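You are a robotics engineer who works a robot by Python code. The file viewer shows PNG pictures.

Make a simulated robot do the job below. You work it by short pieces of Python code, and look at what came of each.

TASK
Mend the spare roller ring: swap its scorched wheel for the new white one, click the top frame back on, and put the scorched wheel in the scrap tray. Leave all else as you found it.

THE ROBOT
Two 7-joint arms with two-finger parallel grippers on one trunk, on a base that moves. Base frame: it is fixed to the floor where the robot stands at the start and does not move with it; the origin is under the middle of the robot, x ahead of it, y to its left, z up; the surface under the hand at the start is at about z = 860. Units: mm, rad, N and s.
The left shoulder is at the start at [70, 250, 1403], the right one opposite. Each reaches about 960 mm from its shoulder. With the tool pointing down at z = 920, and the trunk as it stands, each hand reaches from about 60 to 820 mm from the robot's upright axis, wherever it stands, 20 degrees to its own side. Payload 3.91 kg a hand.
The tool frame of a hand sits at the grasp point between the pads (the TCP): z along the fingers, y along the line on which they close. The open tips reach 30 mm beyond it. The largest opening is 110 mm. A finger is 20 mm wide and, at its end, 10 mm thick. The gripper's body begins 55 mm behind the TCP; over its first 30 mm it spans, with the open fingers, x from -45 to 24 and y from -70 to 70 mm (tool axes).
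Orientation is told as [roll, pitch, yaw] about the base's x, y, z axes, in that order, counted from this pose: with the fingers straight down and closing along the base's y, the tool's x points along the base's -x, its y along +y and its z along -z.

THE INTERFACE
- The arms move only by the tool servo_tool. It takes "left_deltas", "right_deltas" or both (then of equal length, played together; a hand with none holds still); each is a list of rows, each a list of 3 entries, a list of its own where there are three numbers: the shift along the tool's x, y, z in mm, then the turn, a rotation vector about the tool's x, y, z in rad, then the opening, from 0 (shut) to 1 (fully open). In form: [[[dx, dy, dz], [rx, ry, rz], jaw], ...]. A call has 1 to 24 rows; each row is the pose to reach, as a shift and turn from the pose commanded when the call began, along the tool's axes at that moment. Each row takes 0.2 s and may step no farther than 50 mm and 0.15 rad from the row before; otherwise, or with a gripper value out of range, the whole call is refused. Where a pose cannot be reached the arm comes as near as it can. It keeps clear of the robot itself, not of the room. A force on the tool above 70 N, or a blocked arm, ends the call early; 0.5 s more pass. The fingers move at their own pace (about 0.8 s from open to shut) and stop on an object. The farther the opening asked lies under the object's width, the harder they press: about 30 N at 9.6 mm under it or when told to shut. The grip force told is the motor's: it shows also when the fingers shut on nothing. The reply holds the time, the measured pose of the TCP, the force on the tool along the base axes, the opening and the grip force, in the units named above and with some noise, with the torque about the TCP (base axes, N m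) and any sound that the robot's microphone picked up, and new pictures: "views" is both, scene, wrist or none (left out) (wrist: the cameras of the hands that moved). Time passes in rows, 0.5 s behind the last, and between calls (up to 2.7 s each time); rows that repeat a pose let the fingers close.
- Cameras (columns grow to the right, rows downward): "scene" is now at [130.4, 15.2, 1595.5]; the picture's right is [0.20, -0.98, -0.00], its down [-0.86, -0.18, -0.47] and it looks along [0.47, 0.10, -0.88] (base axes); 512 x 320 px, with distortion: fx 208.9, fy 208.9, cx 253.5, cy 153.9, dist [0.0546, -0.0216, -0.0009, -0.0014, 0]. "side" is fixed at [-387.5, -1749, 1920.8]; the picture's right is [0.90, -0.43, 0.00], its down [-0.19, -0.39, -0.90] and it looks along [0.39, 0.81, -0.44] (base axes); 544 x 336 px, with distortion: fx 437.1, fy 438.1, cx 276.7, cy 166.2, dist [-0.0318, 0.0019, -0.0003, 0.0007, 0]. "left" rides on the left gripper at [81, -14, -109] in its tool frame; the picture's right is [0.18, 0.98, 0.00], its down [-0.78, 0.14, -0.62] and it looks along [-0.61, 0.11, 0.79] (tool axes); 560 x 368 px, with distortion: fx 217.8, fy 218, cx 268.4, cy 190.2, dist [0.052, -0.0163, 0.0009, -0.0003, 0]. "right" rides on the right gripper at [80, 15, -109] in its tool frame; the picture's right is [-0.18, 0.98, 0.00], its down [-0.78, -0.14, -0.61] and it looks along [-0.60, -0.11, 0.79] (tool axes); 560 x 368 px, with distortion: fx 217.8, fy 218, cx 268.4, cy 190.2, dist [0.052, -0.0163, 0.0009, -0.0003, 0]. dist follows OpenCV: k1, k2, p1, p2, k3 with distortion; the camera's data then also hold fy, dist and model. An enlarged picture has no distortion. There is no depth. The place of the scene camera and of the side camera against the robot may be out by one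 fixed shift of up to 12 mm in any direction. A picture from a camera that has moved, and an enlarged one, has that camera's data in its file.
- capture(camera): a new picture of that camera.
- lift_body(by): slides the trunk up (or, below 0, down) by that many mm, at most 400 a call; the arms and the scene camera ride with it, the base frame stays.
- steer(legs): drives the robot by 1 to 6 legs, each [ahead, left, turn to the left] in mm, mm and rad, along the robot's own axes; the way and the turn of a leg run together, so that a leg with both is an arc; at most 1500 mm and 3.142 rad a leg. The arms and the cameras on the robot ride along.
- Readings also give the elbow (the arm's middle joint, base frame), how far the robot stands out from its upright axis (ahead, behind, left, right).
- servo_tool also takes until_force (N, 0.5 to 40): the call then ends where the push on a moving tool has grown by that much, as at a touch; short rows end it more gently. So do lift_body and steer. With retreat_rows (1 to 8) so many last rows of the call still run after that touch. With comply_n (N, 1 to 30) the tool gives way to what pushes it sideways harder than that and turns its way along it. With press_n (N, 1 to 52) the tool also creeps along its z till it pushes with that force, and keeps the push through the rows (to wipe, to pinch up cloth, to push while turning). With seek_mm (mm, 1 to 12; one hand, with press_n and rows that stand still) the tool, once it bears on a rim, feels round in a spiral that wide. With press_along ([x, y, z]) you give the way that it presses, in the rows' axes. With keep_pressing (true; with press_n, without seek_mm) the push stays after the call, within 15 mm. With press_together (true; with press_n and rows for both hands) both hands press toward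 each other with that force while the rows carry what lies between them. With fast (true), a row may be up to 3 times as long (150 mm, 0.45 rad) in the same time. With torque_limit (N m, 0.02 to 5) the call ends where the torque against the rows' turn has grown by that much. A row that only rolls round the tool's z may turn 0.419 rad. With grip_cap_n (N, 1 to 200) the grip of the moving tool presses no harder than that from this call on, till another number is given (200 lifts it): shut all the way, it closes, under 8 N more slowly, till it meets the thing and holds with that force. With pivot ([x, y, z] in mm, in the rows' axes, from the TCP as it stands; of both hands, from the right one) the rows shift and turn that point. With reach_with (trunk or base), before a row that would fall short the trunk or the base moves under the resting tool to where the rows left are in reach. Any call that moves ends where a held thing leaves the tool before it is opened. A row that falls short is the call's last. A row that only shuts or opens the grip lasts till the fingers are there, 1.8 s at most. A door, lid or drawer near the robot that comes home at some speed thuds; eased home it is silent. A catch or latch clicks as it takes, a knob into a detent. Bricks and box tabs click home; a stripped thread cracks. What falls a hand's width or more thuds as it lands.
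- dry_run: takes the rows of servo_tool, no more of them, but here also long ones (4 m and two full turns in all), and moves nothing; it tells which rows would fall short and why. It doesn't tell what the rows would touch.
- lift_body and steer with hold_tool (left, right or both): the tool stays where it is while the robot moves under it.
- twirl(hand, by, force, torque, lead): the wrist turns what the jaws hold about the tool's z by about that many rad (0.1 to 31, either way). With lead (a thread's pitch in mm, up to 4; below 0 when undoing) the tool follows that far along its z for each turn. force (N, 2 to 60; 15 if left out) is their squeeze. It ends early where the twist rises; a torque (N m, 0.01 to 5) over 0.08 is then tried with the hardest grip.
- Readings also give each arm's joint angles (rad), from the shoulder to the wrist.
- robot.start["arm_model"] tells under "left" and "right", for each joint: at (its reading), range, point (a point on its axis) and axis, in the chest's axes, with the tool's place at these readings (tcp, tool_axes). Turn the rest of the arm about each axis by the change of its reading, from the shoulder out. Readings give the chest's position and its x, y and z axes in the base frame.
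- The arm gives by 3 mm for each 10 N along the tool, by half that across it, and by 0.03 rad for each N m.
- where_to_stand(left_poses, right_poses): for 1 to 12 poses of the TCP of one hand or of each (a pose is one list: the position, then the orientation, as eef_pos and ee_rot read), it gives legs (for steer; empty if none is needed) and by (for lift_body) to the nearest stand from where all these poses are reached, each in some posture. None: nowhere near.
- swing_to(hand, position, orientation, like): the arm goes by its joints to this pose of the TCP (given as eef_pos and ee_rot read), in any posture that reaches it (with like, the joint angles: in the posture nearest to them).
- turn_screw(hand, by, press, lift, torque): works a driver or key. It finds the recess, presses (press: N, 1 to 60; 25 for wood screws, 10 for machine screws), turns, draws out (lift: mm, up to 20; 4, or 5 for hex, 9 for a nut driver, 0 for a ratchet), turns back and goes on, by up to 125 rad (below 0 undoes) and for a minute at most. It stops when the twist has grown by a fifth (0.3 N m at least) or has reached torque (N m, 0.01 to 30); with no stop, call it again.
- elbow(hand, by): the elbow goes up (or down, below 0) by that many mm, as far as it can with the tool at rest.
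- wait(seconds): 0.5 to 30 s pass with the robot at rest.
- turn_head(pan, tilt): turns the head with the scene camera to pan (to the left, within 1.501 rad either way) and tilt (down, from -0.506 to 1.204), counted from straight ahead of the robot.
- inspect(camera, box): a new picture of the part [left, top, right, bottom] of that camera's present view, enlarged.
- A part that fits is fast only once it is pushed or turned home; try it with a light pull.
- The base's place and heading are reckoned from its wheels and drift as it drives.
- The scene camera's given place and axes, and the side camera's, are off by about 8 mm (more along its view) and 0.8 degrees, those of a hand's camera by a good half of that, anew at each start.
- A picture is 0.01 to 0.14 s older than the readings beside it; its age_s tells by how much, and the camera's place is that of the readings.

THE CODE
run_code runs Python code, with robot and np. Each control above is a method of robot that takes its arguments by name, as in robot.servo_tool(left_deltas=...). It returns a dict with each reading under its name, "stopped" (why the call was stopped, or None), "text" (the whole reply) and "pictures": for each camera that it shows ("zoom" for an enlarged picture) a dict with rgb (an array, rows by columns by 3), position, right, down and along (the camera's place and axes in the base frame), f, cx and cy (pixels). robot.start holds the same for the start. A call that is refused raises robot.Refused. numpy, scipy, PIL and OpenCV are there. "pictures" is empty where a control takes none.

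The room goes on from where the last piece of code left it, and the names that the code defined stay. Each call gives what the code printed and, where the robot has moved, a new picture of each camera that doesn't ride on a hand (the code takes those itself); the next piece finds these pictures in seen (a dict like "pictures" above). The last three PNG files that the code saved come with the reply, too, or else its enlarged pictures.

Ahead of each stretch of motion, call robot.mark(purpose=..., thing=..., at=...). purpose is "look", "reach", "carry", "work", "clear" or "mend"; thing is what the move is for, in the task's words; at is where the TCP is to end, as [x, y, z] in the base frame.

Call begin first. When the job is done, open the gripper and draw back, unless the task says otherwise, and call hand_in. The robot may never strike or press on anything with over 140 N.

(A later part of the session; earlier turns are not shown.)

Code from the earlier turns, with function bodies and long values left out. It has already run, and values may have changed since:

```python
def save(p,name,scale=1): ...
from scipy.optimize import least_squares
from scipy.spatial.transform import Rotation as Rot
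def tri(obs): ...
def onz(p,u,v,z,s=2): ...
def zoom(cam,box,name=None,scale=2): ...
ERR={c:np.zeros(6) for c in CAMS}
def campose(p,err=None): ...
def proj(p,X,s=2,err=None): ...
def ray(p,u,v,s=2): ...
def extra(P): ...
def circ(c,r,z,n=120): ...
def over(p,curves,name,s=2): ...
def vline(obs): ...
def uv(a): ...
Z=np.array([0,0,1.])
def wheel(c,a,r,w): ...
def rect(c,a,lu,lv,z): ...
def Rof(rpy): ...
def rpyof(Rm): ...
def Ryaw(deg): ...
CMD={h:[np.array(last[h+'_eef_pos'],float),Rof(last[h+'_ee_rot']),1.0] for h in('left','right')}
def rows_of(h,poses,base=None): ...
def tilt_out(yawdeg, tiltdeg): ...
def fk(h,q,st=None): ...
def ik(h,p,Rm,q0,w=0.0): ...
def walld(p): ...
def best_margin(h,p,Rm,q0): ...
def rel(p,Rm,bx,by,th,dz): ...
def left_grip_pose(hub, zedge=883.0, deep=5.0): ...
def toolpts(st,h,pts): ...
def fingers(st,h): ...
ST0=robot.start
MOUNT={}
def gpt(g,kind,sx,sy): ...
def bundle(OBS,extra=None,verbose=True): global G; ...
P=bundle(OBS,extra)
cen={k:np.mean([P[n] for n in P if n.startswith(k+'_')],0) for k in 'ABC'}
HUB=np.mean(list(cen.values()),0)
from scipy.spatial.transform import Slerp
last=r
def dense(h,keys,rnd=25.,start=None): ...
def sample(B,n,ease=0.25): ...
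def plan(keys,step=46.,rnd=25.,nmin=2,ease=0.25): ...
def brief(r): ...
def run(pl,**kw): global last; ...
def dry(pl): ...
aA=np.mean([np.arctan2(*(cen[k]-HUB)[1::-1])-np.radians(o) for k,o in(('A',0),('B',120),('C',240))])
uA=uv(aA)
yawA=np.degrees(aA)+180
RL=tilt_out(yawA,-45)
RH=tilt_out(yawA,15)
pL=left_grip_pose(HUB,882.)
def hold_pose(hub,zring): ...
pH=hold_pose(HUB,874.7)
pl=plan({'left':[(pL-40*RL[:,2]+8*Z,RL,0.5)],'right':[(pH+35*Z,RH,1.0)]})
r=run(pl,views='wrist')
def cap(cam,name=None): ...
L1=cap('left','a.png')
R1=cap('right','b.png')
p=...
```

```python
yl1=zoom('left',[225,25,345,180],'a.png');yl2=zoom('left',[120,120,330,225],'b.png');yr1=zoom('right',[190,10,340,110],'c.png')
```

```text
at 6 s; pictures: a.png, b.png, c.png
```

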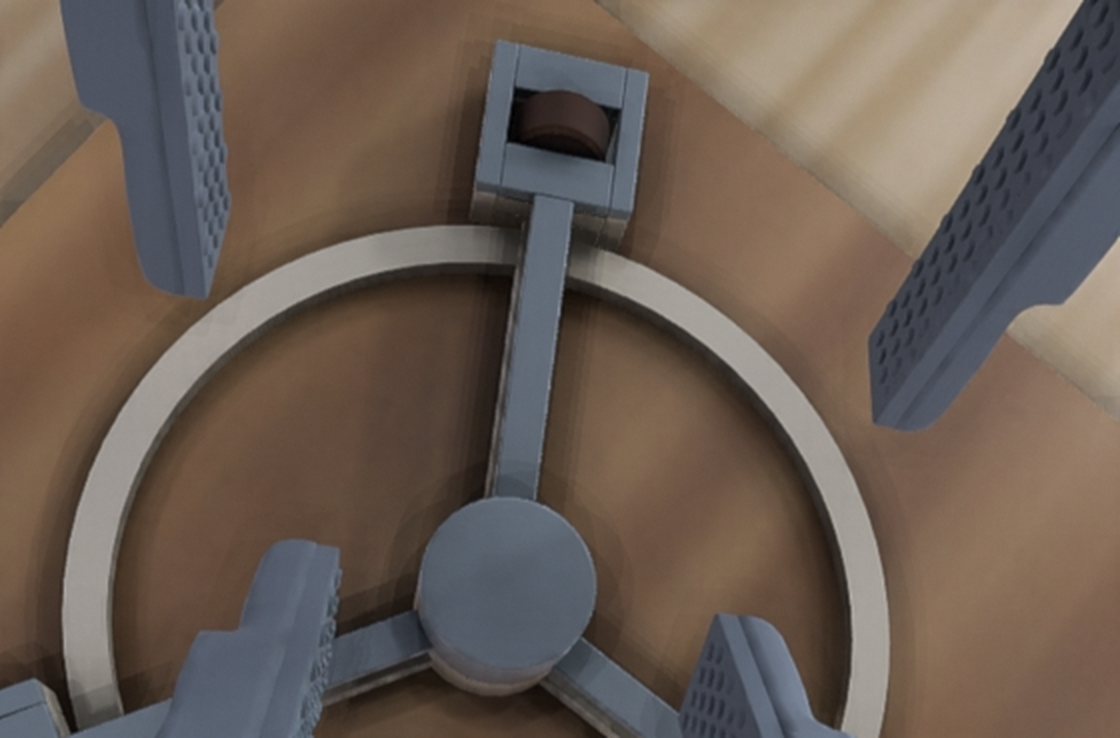

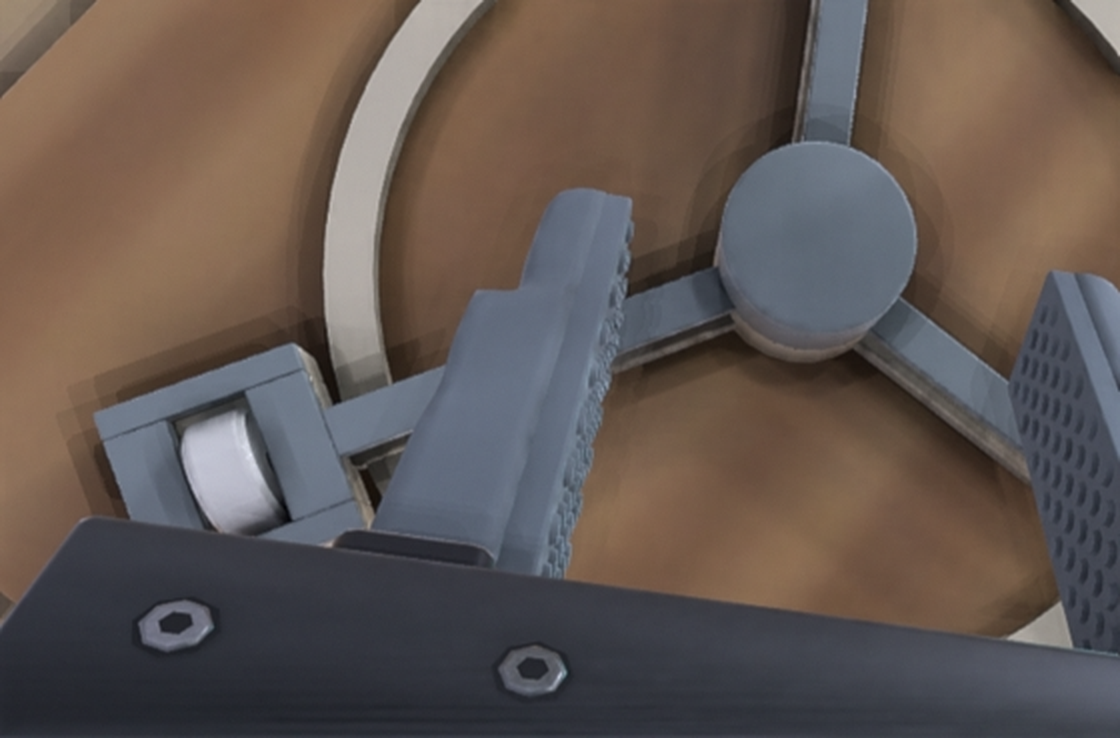

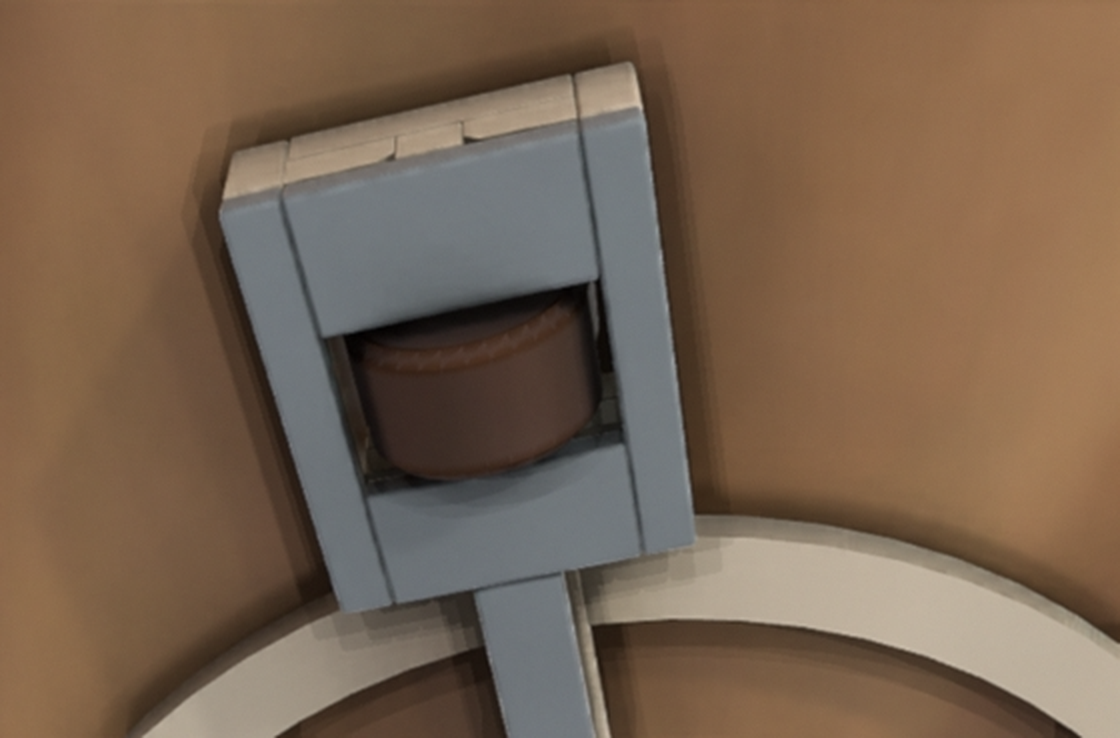

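```python
yr2=zoom('right',[190,140,380,245],'a.png');yl3=zoom('left',[300,80,450,240],'b.png');ys1=zoom('side',[240,130,310,185],'c.png')
```

```text
at 6 s; pictures: a.png, b.png, c.png
```

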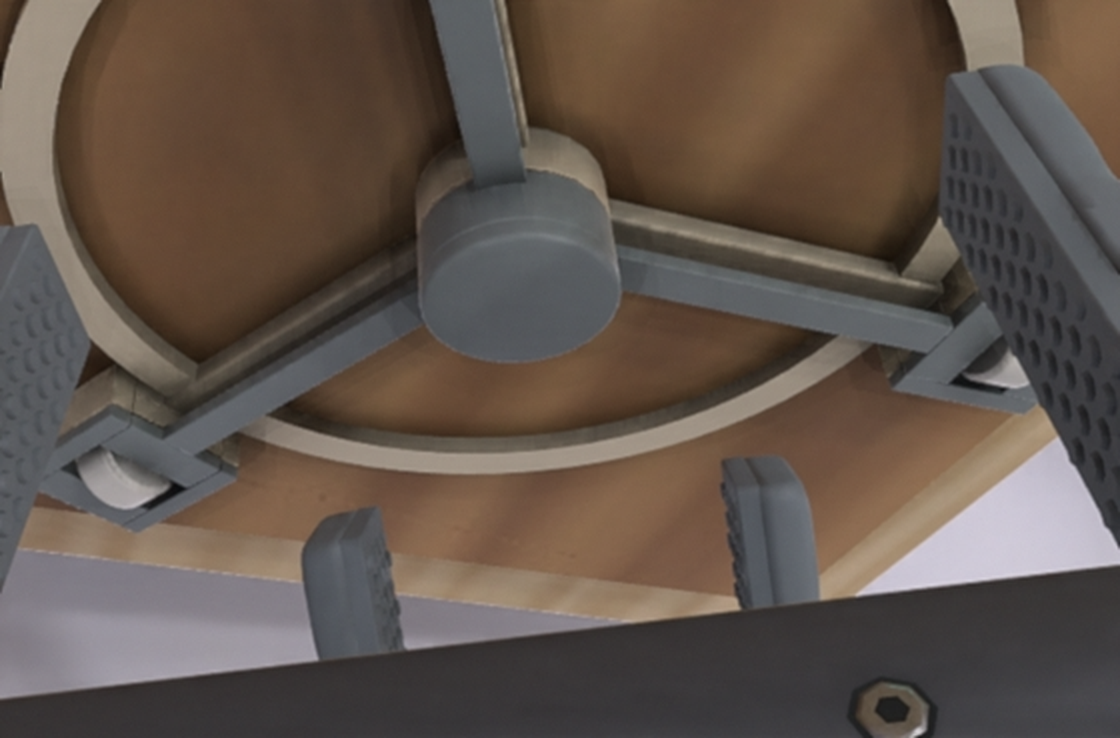

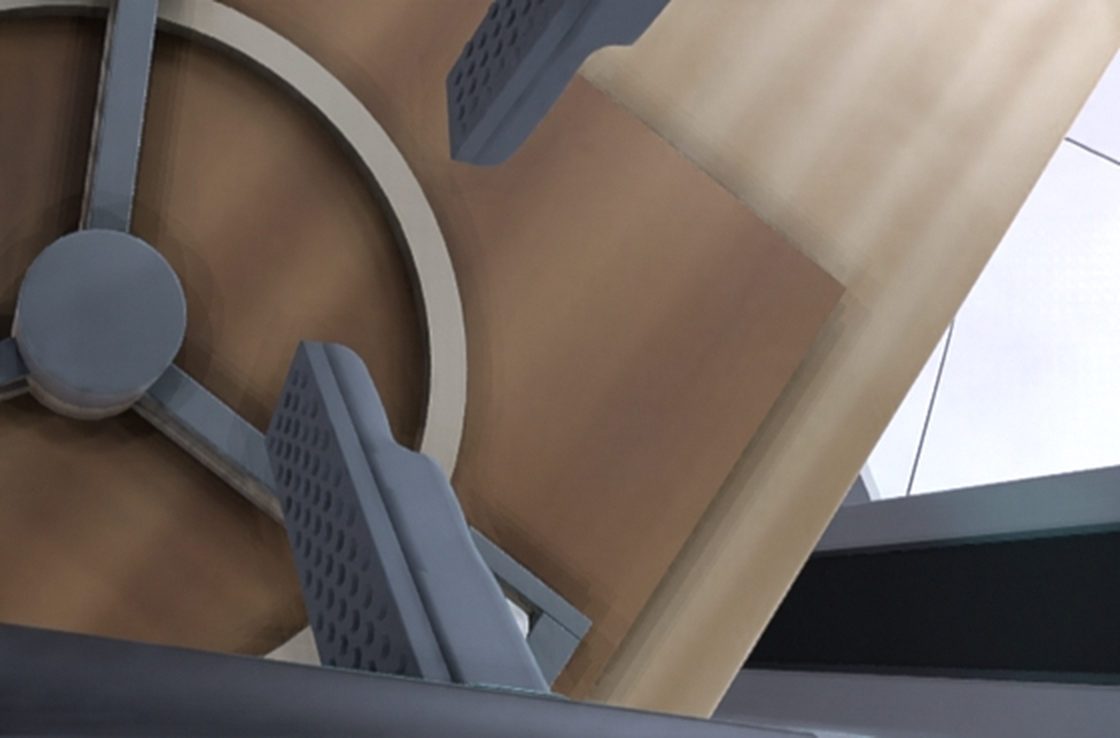

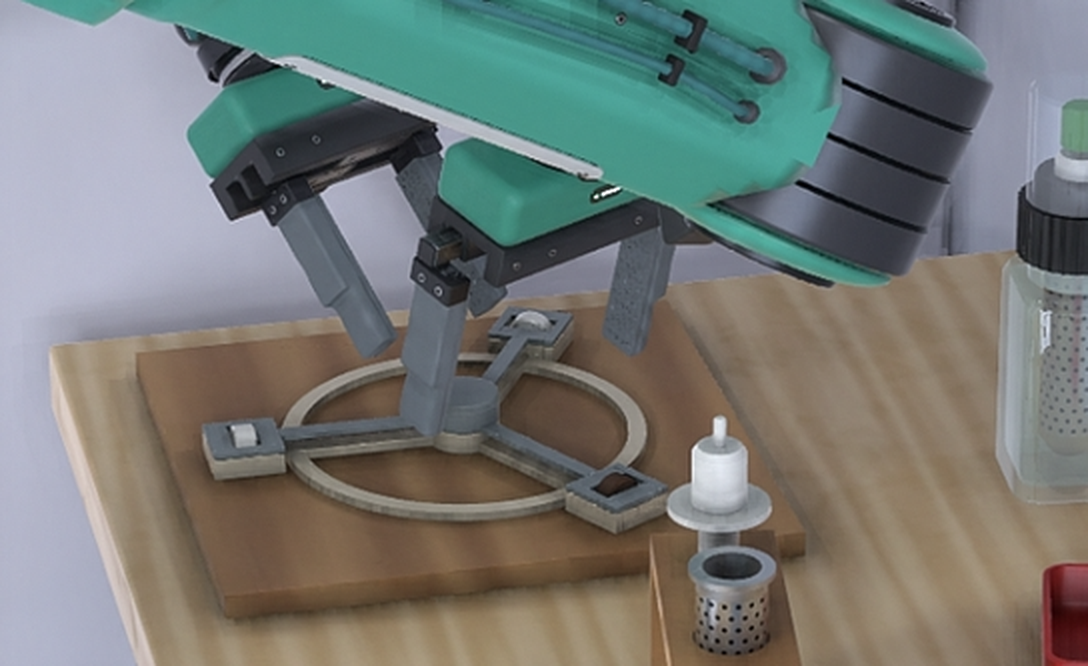

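```python
MT={}
for h in('left','right'):
    m,Rm=MOUNT[h];U,_,Vt=np.linalg.svd(Rm);Rm=U@Vt;e=ERR[h];MT[h]=(m+Rm@e[:3],Rm@Rot.from_rotvec(e[3:]).as_matrix())
ERR['fix']=np.zeros(6)
def own(p,h,st=None):
    # the picture with the camera's place taken from the hand's reading and the calibrated mount
    st=st or last;Rt=Rof(st[h+'_ee_rot']);q=dict(p);q['cam']='fix'
    q['position']=np.array(st[h+'_eef_pos'])+Rt@MT[h][0];Rc=Rt@MT[h][1];q['right'],q['down'],q['along']=Rc.T
    return q
def fitrigid(obs,c,dof=6,sig_tilt=0.004):
    def T(x,X): return (X-c)@Rot.from_rotvec(x[3:]).as_matrix().T+c+x[:3]
    def f(x): return np.r_[np.concatenate([(proj(p,T(x,np.array(X)))-[u,v])/2.5 for p,X,u,v in obs]),x[3:5]/sig_tilt]
    s=least_squares(f,np.zeros(6),loss='soft_l1',f_scale=2)
    print('shift',s.x[:3],'rot deg',np.degrees(s.x[3:]),'res',(s.fun[:-2]*2.5).round().reshape(-1,2).tolist());return s.x
hubtop=np.r_[HUB[:2],893.1]
ol=[(yl1,'A_of',496,41),(yl1,'A_on',649,72),(yl1,'A_in',630,211),(yl1,'A_if',476,182),(yl1,'H',509,581),(yl2,'B_of',93,414),(yl2,'B_if',296,344),(yl2,'H',818,236),(yl3,'bd_nr',845,289),(yl3,'C_or',591,622),(L1,'bd_fl',134,350)]
orr=[(yr1,'A_of',221,215),(yr1,'A_on',643,120),(yr1,'A_in',694,545),(yr1,'A_if',342,611),(yr2,'H',521,300),(yr2,'B_ol',137,531),(yr2,'B_il',236,477),(yr2,'B_if',112,412),(yr2,'C_il',892,388),(yr2,'C_ol',1024,413),(R1,'bd_nr',1003,169),(R1,'bd_fl',290,418)]
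P['H']=hubtop
for h,o in(('left',ol),('right',orr)):
    print(h);xx=fitrigid([(own(p,h),P[n],u,v) for p,n,u,v in o],HUB,sig_tilt=0.01);globals()['x_'+h]=xx
    fitrigid([(p,P[n],u,v) for p,n,u,v in o],HUB,sig_tilt=0.01)
over(own(yl1,'left'),fingers(last,'left')+fingers(last,'right'),'a.png')
over(own(yr2,'right'),fingers(last,'left')+fingers(last,'right'),'b.png')
over(ys1,fingers(last,'left')+fingers(last,'right'),'c.png')
```

```text
left
shift [-1.13 -0.13 -0.26] rot deg [ 0.08 -0.14 -0.1 ] res [[2.0, -0.0], [-1.0, 2.0], [-0.0, 4.0], [3.0, -2.0], [-0.0, 2.0], [0.0, -0.0], [-4.0, -1.0], [2.0, 0.0], [2.0, -6.0], [-3.0, -1.0], [-1.0, 0.0]]
shift [-0.34 -3.87  0.11] rot deg [-0.11 -0.24 -0.02] res [[2.0, -0.0], [-1.0, 2.0], [-0.0, 4.0], [3.0, -2.0], [-0.0, 2.0], [0.0, -0.0], [-4.0, -1.0], [2.0, 0.0], [2.0, -6.0], [-3.0, -1.0], [-1.0, 0.0]]
right
shift [-0.39  1.56  1.17] rot deg [-0.15  0.01 -0.09] res [[1.0, 2.0], [-1.0, -2.0], [-2.0, 0.0], [5.0, -0.0], [-2.0, -0.0], [0.0, 1.0], [-0.0, -2.0], [-2.0, 2.0], [-4.0, -1.0], [-0.0, 0.0], [7.0, -1.0], [4.0, 2.0]]
shift [-1.26  2.11  0.29] rot deg [ 0.04  0.06 -0.02] res [[1.0, 2.0], [-1.0, -2.0], [-1.0, 0.0], [5.0, -0.0], [-2.0, -0.0], [0.0, 1.0], [-0.0, -2.0], [-2.0, 2.0], [-4.0, -1.0], [-0.0, 0.0], [7.0, -1.0], [4.0, 2.0]]
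at 6 s; pictures: a.png, b.png, c.png
```

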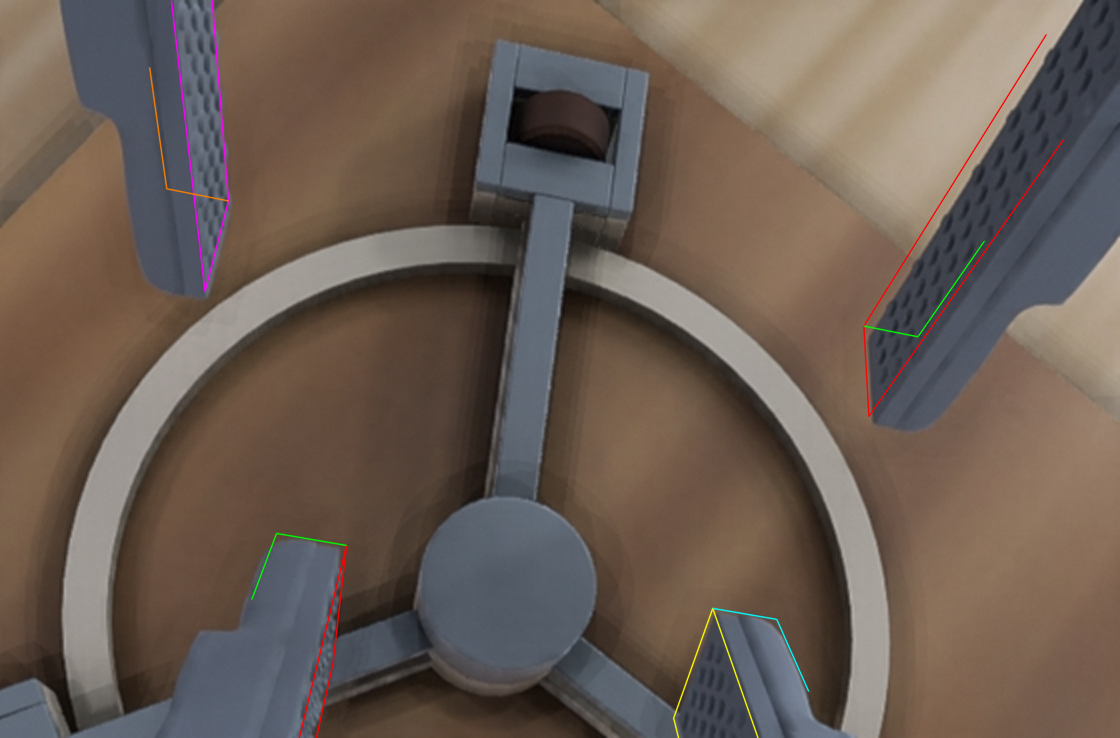

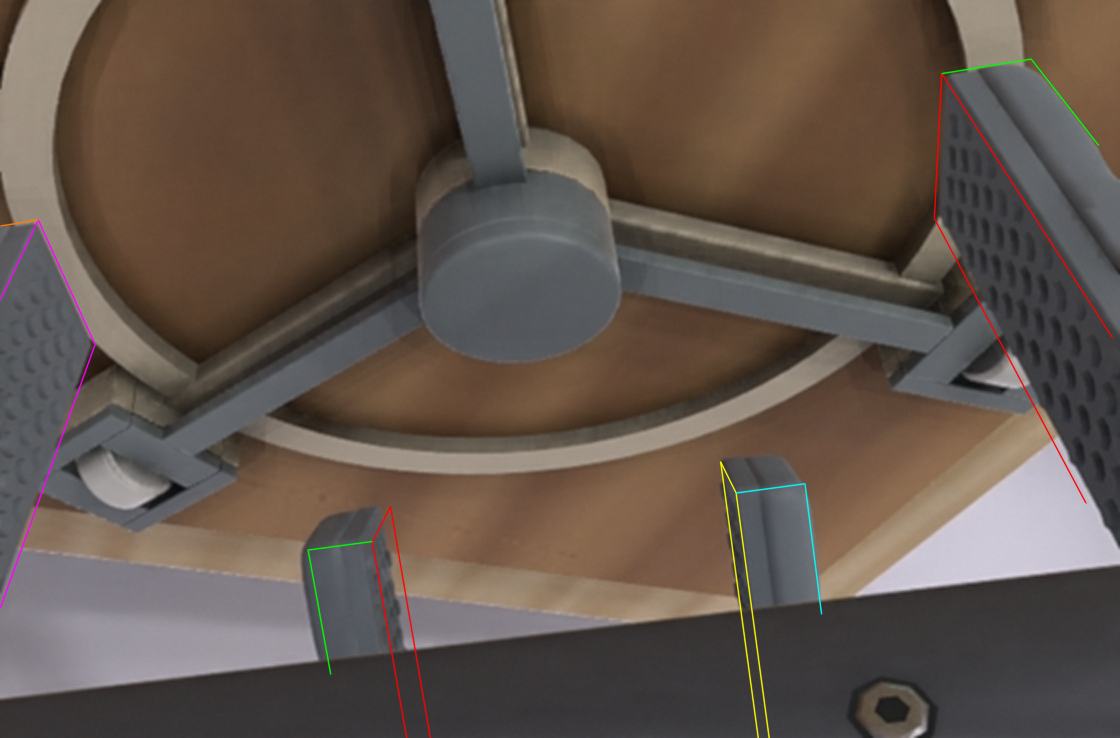

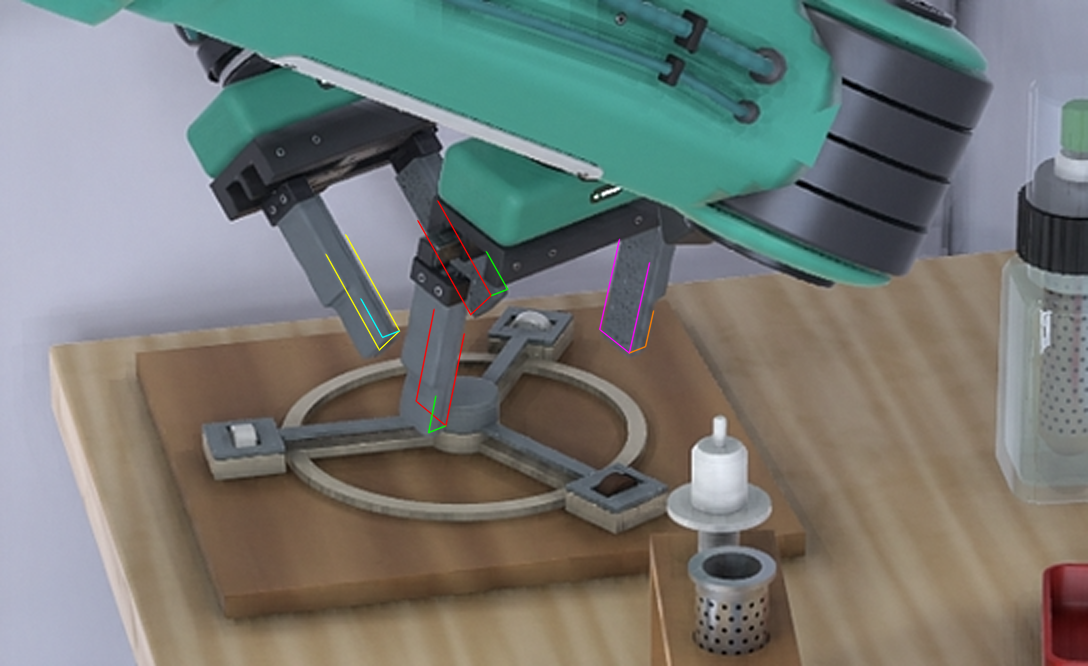

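```python
def sync(h,st=None):
    st=st or last;CMD[h][0]=np.array(st[h+'_eef_pos'],float);CMD[h][1]=Rof(st[h+'_ee_rot'])
sync('left');sync('right')
hubL=HUB+x_left[:3];hubR=HUB+x_right[:3]
pL=left_grip_pose(hubL,881.6,3.5);pH=hold_pose(hubR,875.9)
pl=plan({'left':[(pL,RL,0.45)],'right':[(pH+3*Z,RH,1.0)]},step=14,nmin=5)
print(len(pl['left']),pL,pH);dry(pl)
robot.mark(purpose='reach',thing='top frame hub and bottom ring of the roller ring',at=pL.tolist())
r=run(pl);print(r['left_joint angles'])
yl=zoom('left',[180,50,380,215]);yr=zoom('right',[170,60,400,230])
cv=lambda hub,dz:[circ(hub,16,893+dz),circ(hub,74,874.7+dz),circ(hub,82,874.7+dz)]
over(own(yl,'left'),cv(hubL,-.26),'a.png');over(own(yr,'right'),cv(hubR,1.17),'b.png')
ys=zoom('side',[245,145,295,180],'c.png')
```

```text
5 [479.14 219.7  907.41] [498.1  164.47 907.47]
every row is in reach
t 7.7 stopped: None
left [478.2, 219.0, 906.7] err [-0.94 -0.7  -0.71] rot err [-2.61  2.87  4.8 ] F [-0.5, 0.0, -0.3]  T [0.0, 0.0, 0.0] w 49.0 g 0.1
right [496.1, 164.7, 908.8] err [-2.    0.23 -1.67] rot err [ 4.66  2.5  -0.4 ] F [0.0, 0.0, -0.3]  T [0.02, -0.01, 0.0] w 109.9 g 0.2
{"left joints allow a turn about the tool's z of": [3.142, -2.793], "right joints allow a turn about the tool's z of": [3.84, -2.443]}
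[1.471, -0.307, 2.56, 1.761, -1.014, -1.401, 0.082]
at 8 s; pictures: scene, side, a.png, b.png, c.png
```

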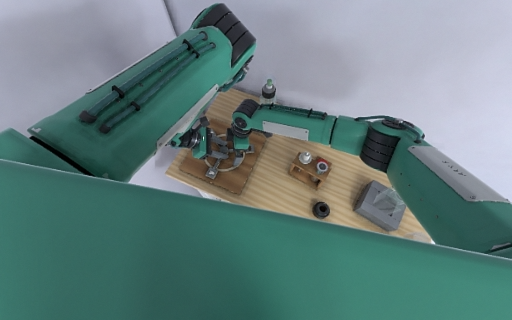

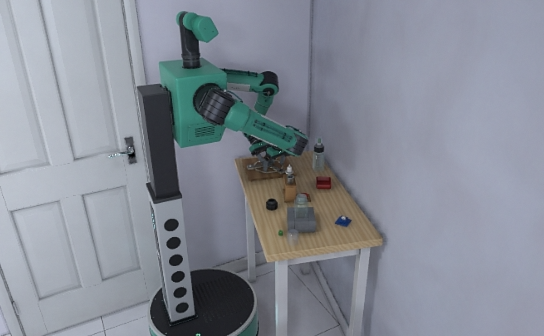

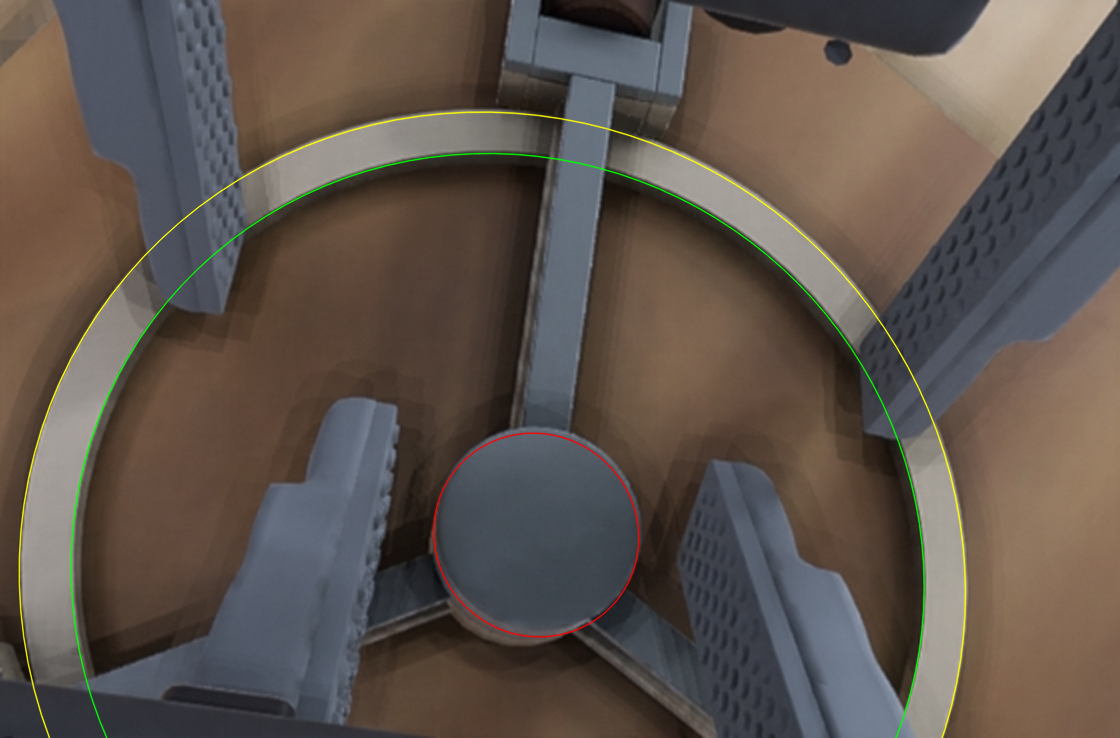

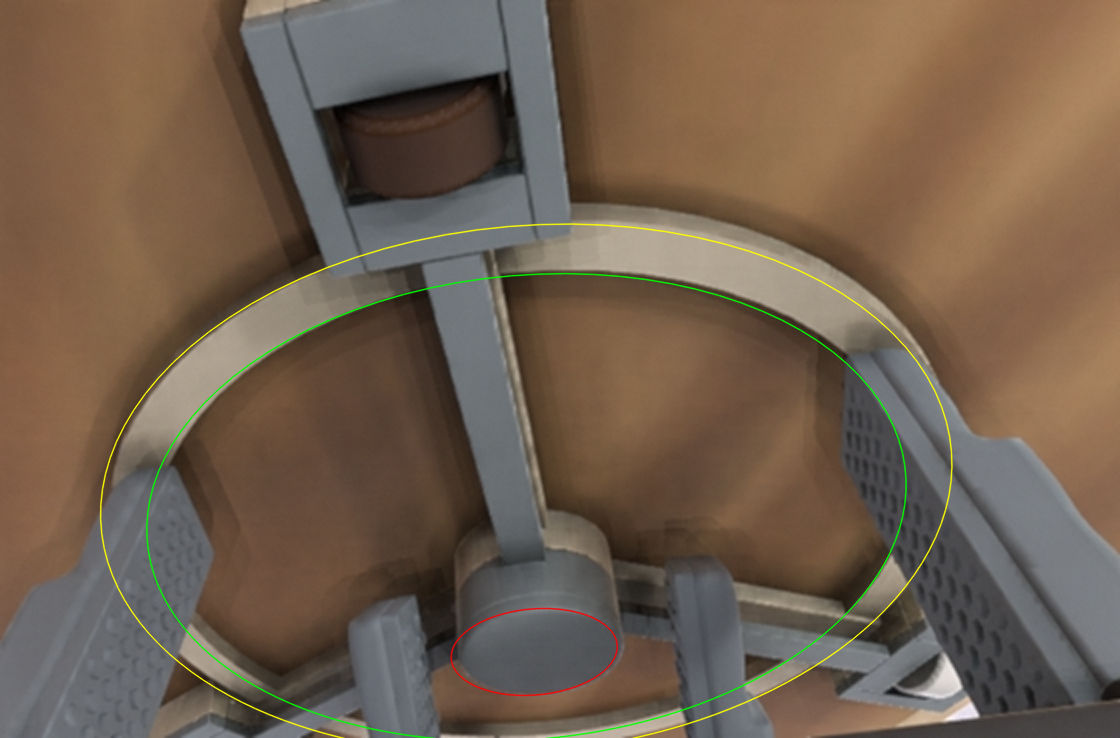

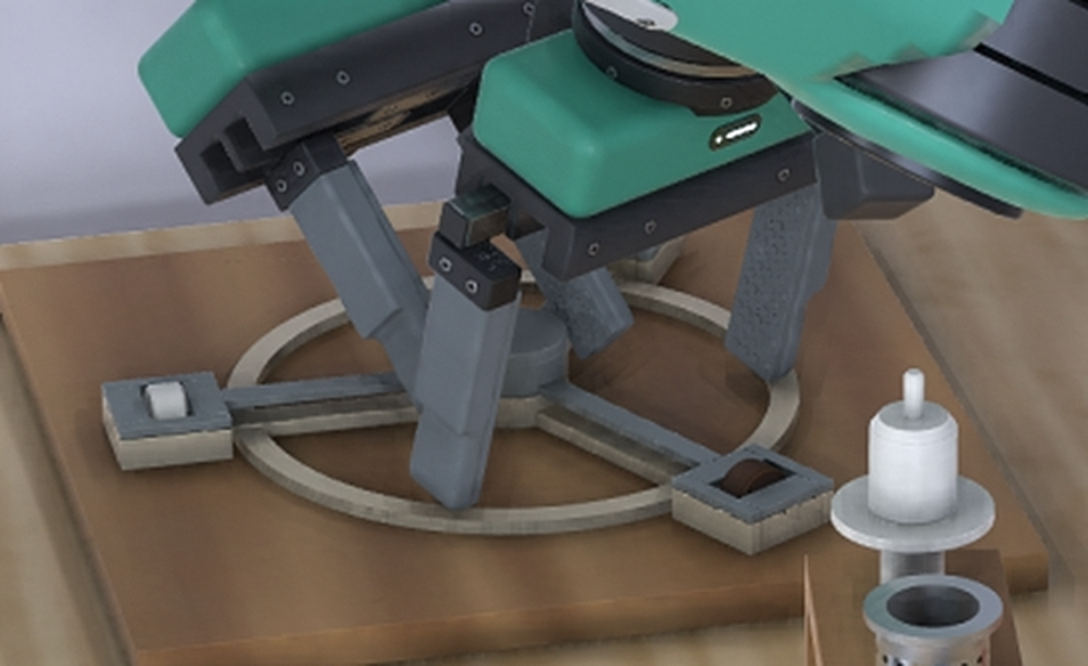

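```python
sync('left');sync('right')
robot.mark(purpose='reach',thing='top frame hub',at=pL.tolist())
r=run({'left':[(pL,RL,0.36),(pL,RL,0.0)]})
yl=zoom('left',[180,50,380,215]);over(own(yl,'left'),cv(hubL,-.26),'a.png')
yr=zoom('right',[230,140,350,230],'b.png')
```

```text
t 8.5 stopped: None
left [478.1, 220.1, 907.9] err [-1.04  0.4   0.49] rot err [-2.82  3.55 -5.91] F [-0.7, 0.4, -0.1]  T [0.02, -0.04, -0.04] w 30.8 g 29.9
right [496.1, 164.5, 908.9] err [ 0.  -0.2  0.1] rot err [0. 0. 0.] F [0.0, 0.8, -0.2]  T [-0.01, -0.01, -0.03] w 109.9 g 0.0
{"left joints allow a turn about the tool's z of": [3.142, -2.793]}
at 9 s; pictures: scene, side, a.png, b.png
```

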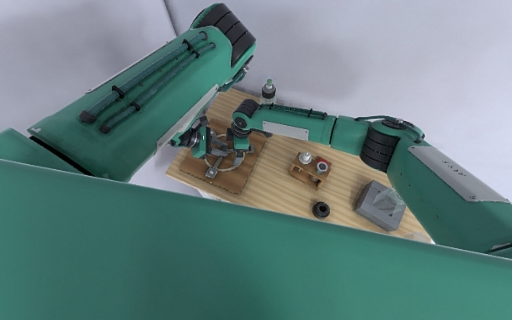

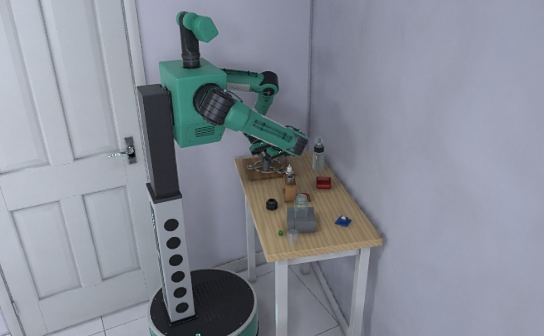

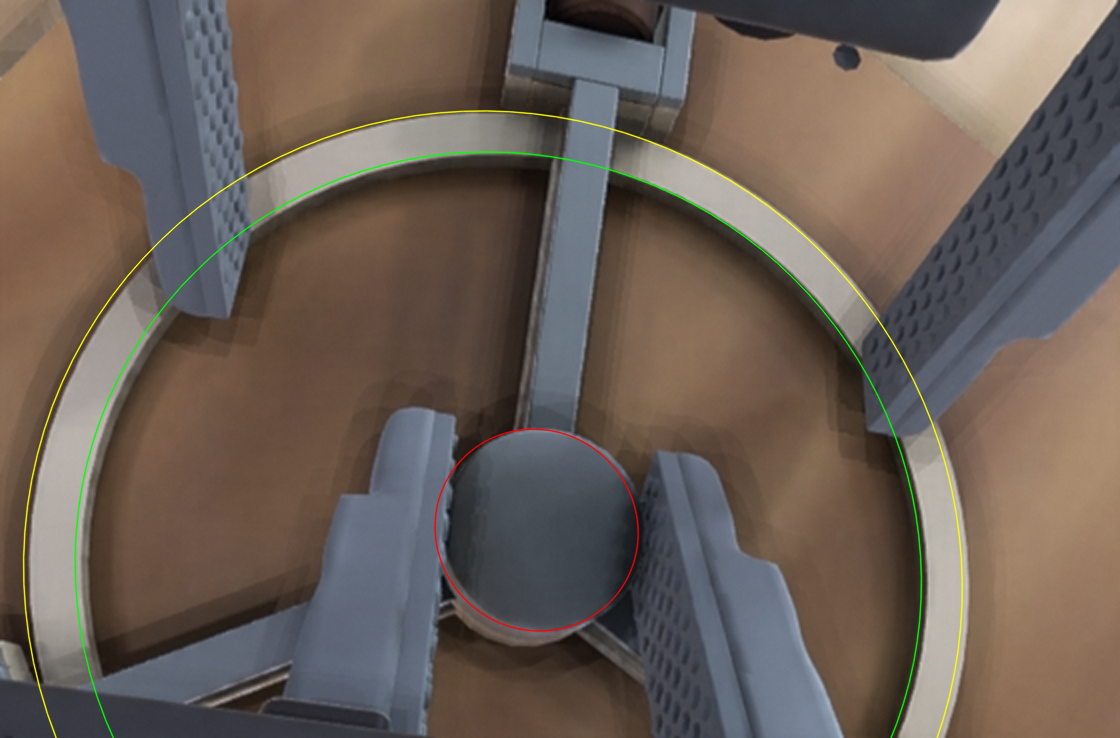

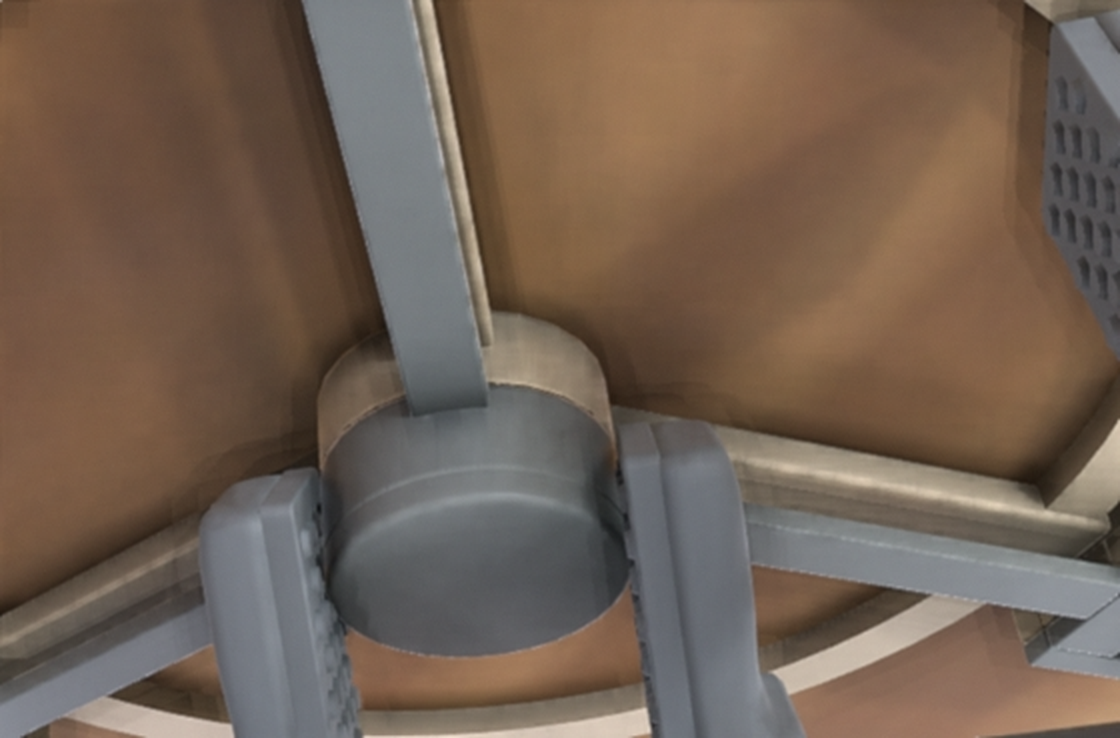

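```python
GRIP_L=(np.array(last['left_eef_pos']),Rof(last['left_ee_rot']));CMD_GRIP=(CMD['left'][0].copy(),CMD['left'][1].copy())
ylG=zoom('left',[180,50,380,215]);ST_G=last
sync('right')
tgt=np.r_[pH[:2]+[-.6,-.2],CMD['right'][0][2]-0.5]
robot.mark(purpose='work',thing='bottom ring of the roller ring, held down',at=pH.tolist())
r=run({'right':[(tgt,CMD['right'][1],1.0)]*2},press_n=25,press_along=(CMD['right'][1].T@-Z).tolist(),keep_pressing=True)
print(r['text'])
yr=zoom('right',[170,60,400,230],'a.png');ys=zoom('side',[245,145,295,180],'b.png')
```

```text
t 9.3 stopped: None
left [478.1, 220.4, 907.8] err [-1.04  0.7   0.39] rot err [-2.82  3.55 -3.91] F [2.5, 1.9, 0.7]  T [-0.03, 0.0, 0.02] w 30.8 g 29.9
right [497.6, 165.3, 907.1] err [ 0.1   1.03 -1.3 ] rot err [ 2.49 -1.23  1.47] F [-2.5, -2.8, 20.6]  T [-0.09, 0.0, -0.03] w 109.9 g 0.0
{'right_still pressing with': 25, "right joints allow a turn about the tool's z of": [4.014, -2.443]}
clock: 9.3
left_eef_pos: [478.1, 220.4, 907.8]
left_ee_rot: [0.006, 0.787, 1.881]
left_ft_force: [2.5, 1.9, 0.7]
left_ft_torque: [-0.03, 0.0, 0.02]
left_width: 30.8
left_gripper_force: 29.9
left_joint angles: [1.47, -0.304, 2.555, 1.749, -1.026, -1.401, 0.089]
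left_elbow: [452.2, 142.7, 1351.3]
right_eef_pos: [497.6, 165.3, 907.1]
right_ee_rot: [-0.001, -0.269, 1.882]
right_ft_force: [-2.5, -2.8, 20.6]
right_still pressing with: 25
right_ft_torque: [-0.09, 0.0, -0.03]
right_width: 109.9
right_gripper_force: 0.0
right_joint angles: [1.005, -0.01, -1.651, 1.229, 1.204, -1.103, -0.609]
right_elbow: [409.8, -225.2, 1190.7]
right joints allow a turn about the tool's z of: [4.014, -2.443]
trunk travel left (down, up): [-838.0, 102.0]
robot x, y, heading: [3.0, 0.3, 0.004]
stands out: [573.0, 290.0, 411.0, 310.0]
chest position: [3.6, -0.2, 1405.2]
chest axes: [[1.0, 0.0, -0.0026], [0.0, 1.0, 0.0], [0.0026, 0.0, 1.0]]
head pan, tilt: [0.202, 1.072]
at 9 s; pictures: scene, side, a.png, b.png
```

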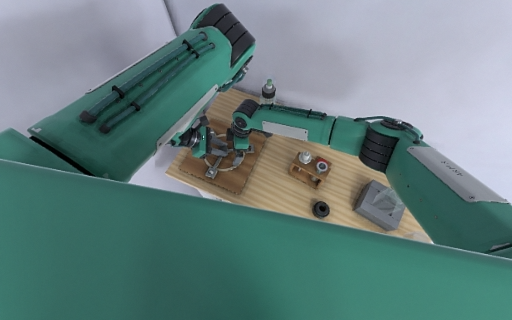

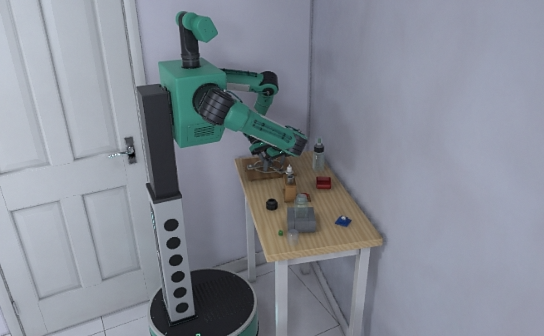

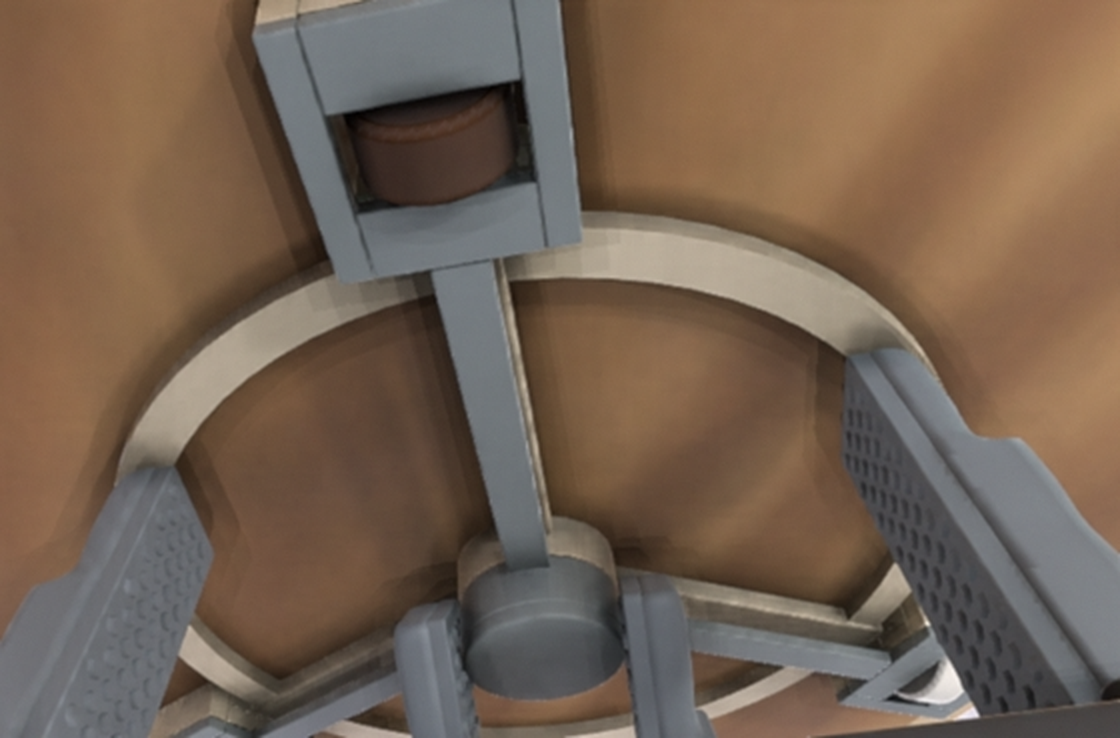

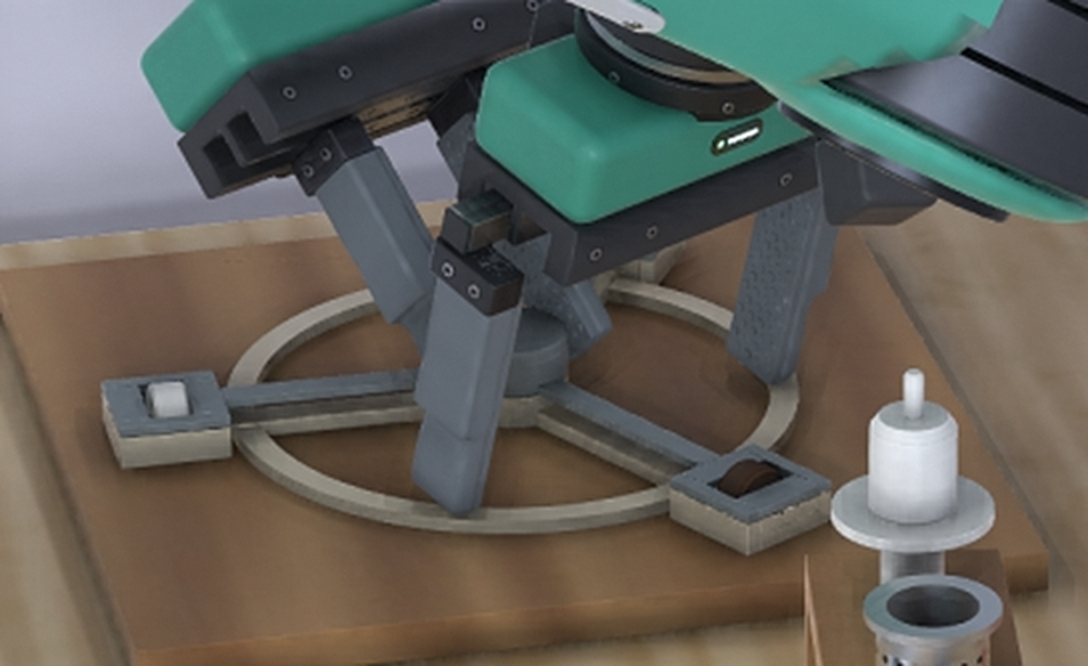

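```python
p0,R0c=CMD_GRIP
robot.mark(purpose='work',thing='top frame, pulled off',at=(GRIP_L[0]+16*Z).tolist())
r=run({'left':[(p0+dz*Z,R0c,0.0) for dz in(1.5,3,4.5,6,8,10,13,16)]},until_force=20)
yr=zoom('right',[170,60,400,230],'a.png');ys=zoom('side',[245,145,295,180],'b.png');yl=zoom('left',[180,50,380,215],'c.png')
```

```text
t 11.2 stopped: stopped in row 7 (left hand): the force on the tool changed by as much as was asked; the commanded pose now lies on the row's line, as far along as the tool got
left [478.1, 219.8, 908.4] err [ -1.04   0.1  -15.01] rot err [11.89  6.8  -2.47] F [2.2, 1.4, -11.5]  T [0.21, -0.04, -0.07] w 30.8 g 30.3
right [497.8, 165.2, 907.1] err [ 0.3   0.93 -1.3 ] rot err [ 2.2  -0.31  3.74] F [-4.9, -3.1, 22.0]  T [-0.05, 0.0, 0.11] w 109.9 g 0.1
{'right_still pressing with': 25, "left joints allow a turn about the tool's z of": [3.142, -2.793], 'heard': 'pop', 'stopped in row 7 (left hand)': "the force on the tool changed by as much as was asked; the commanded pose now lies on the row's line, as far along as the tool got"}
at 11 s; pictures: scene, side, a.png, b.png, c.png
```

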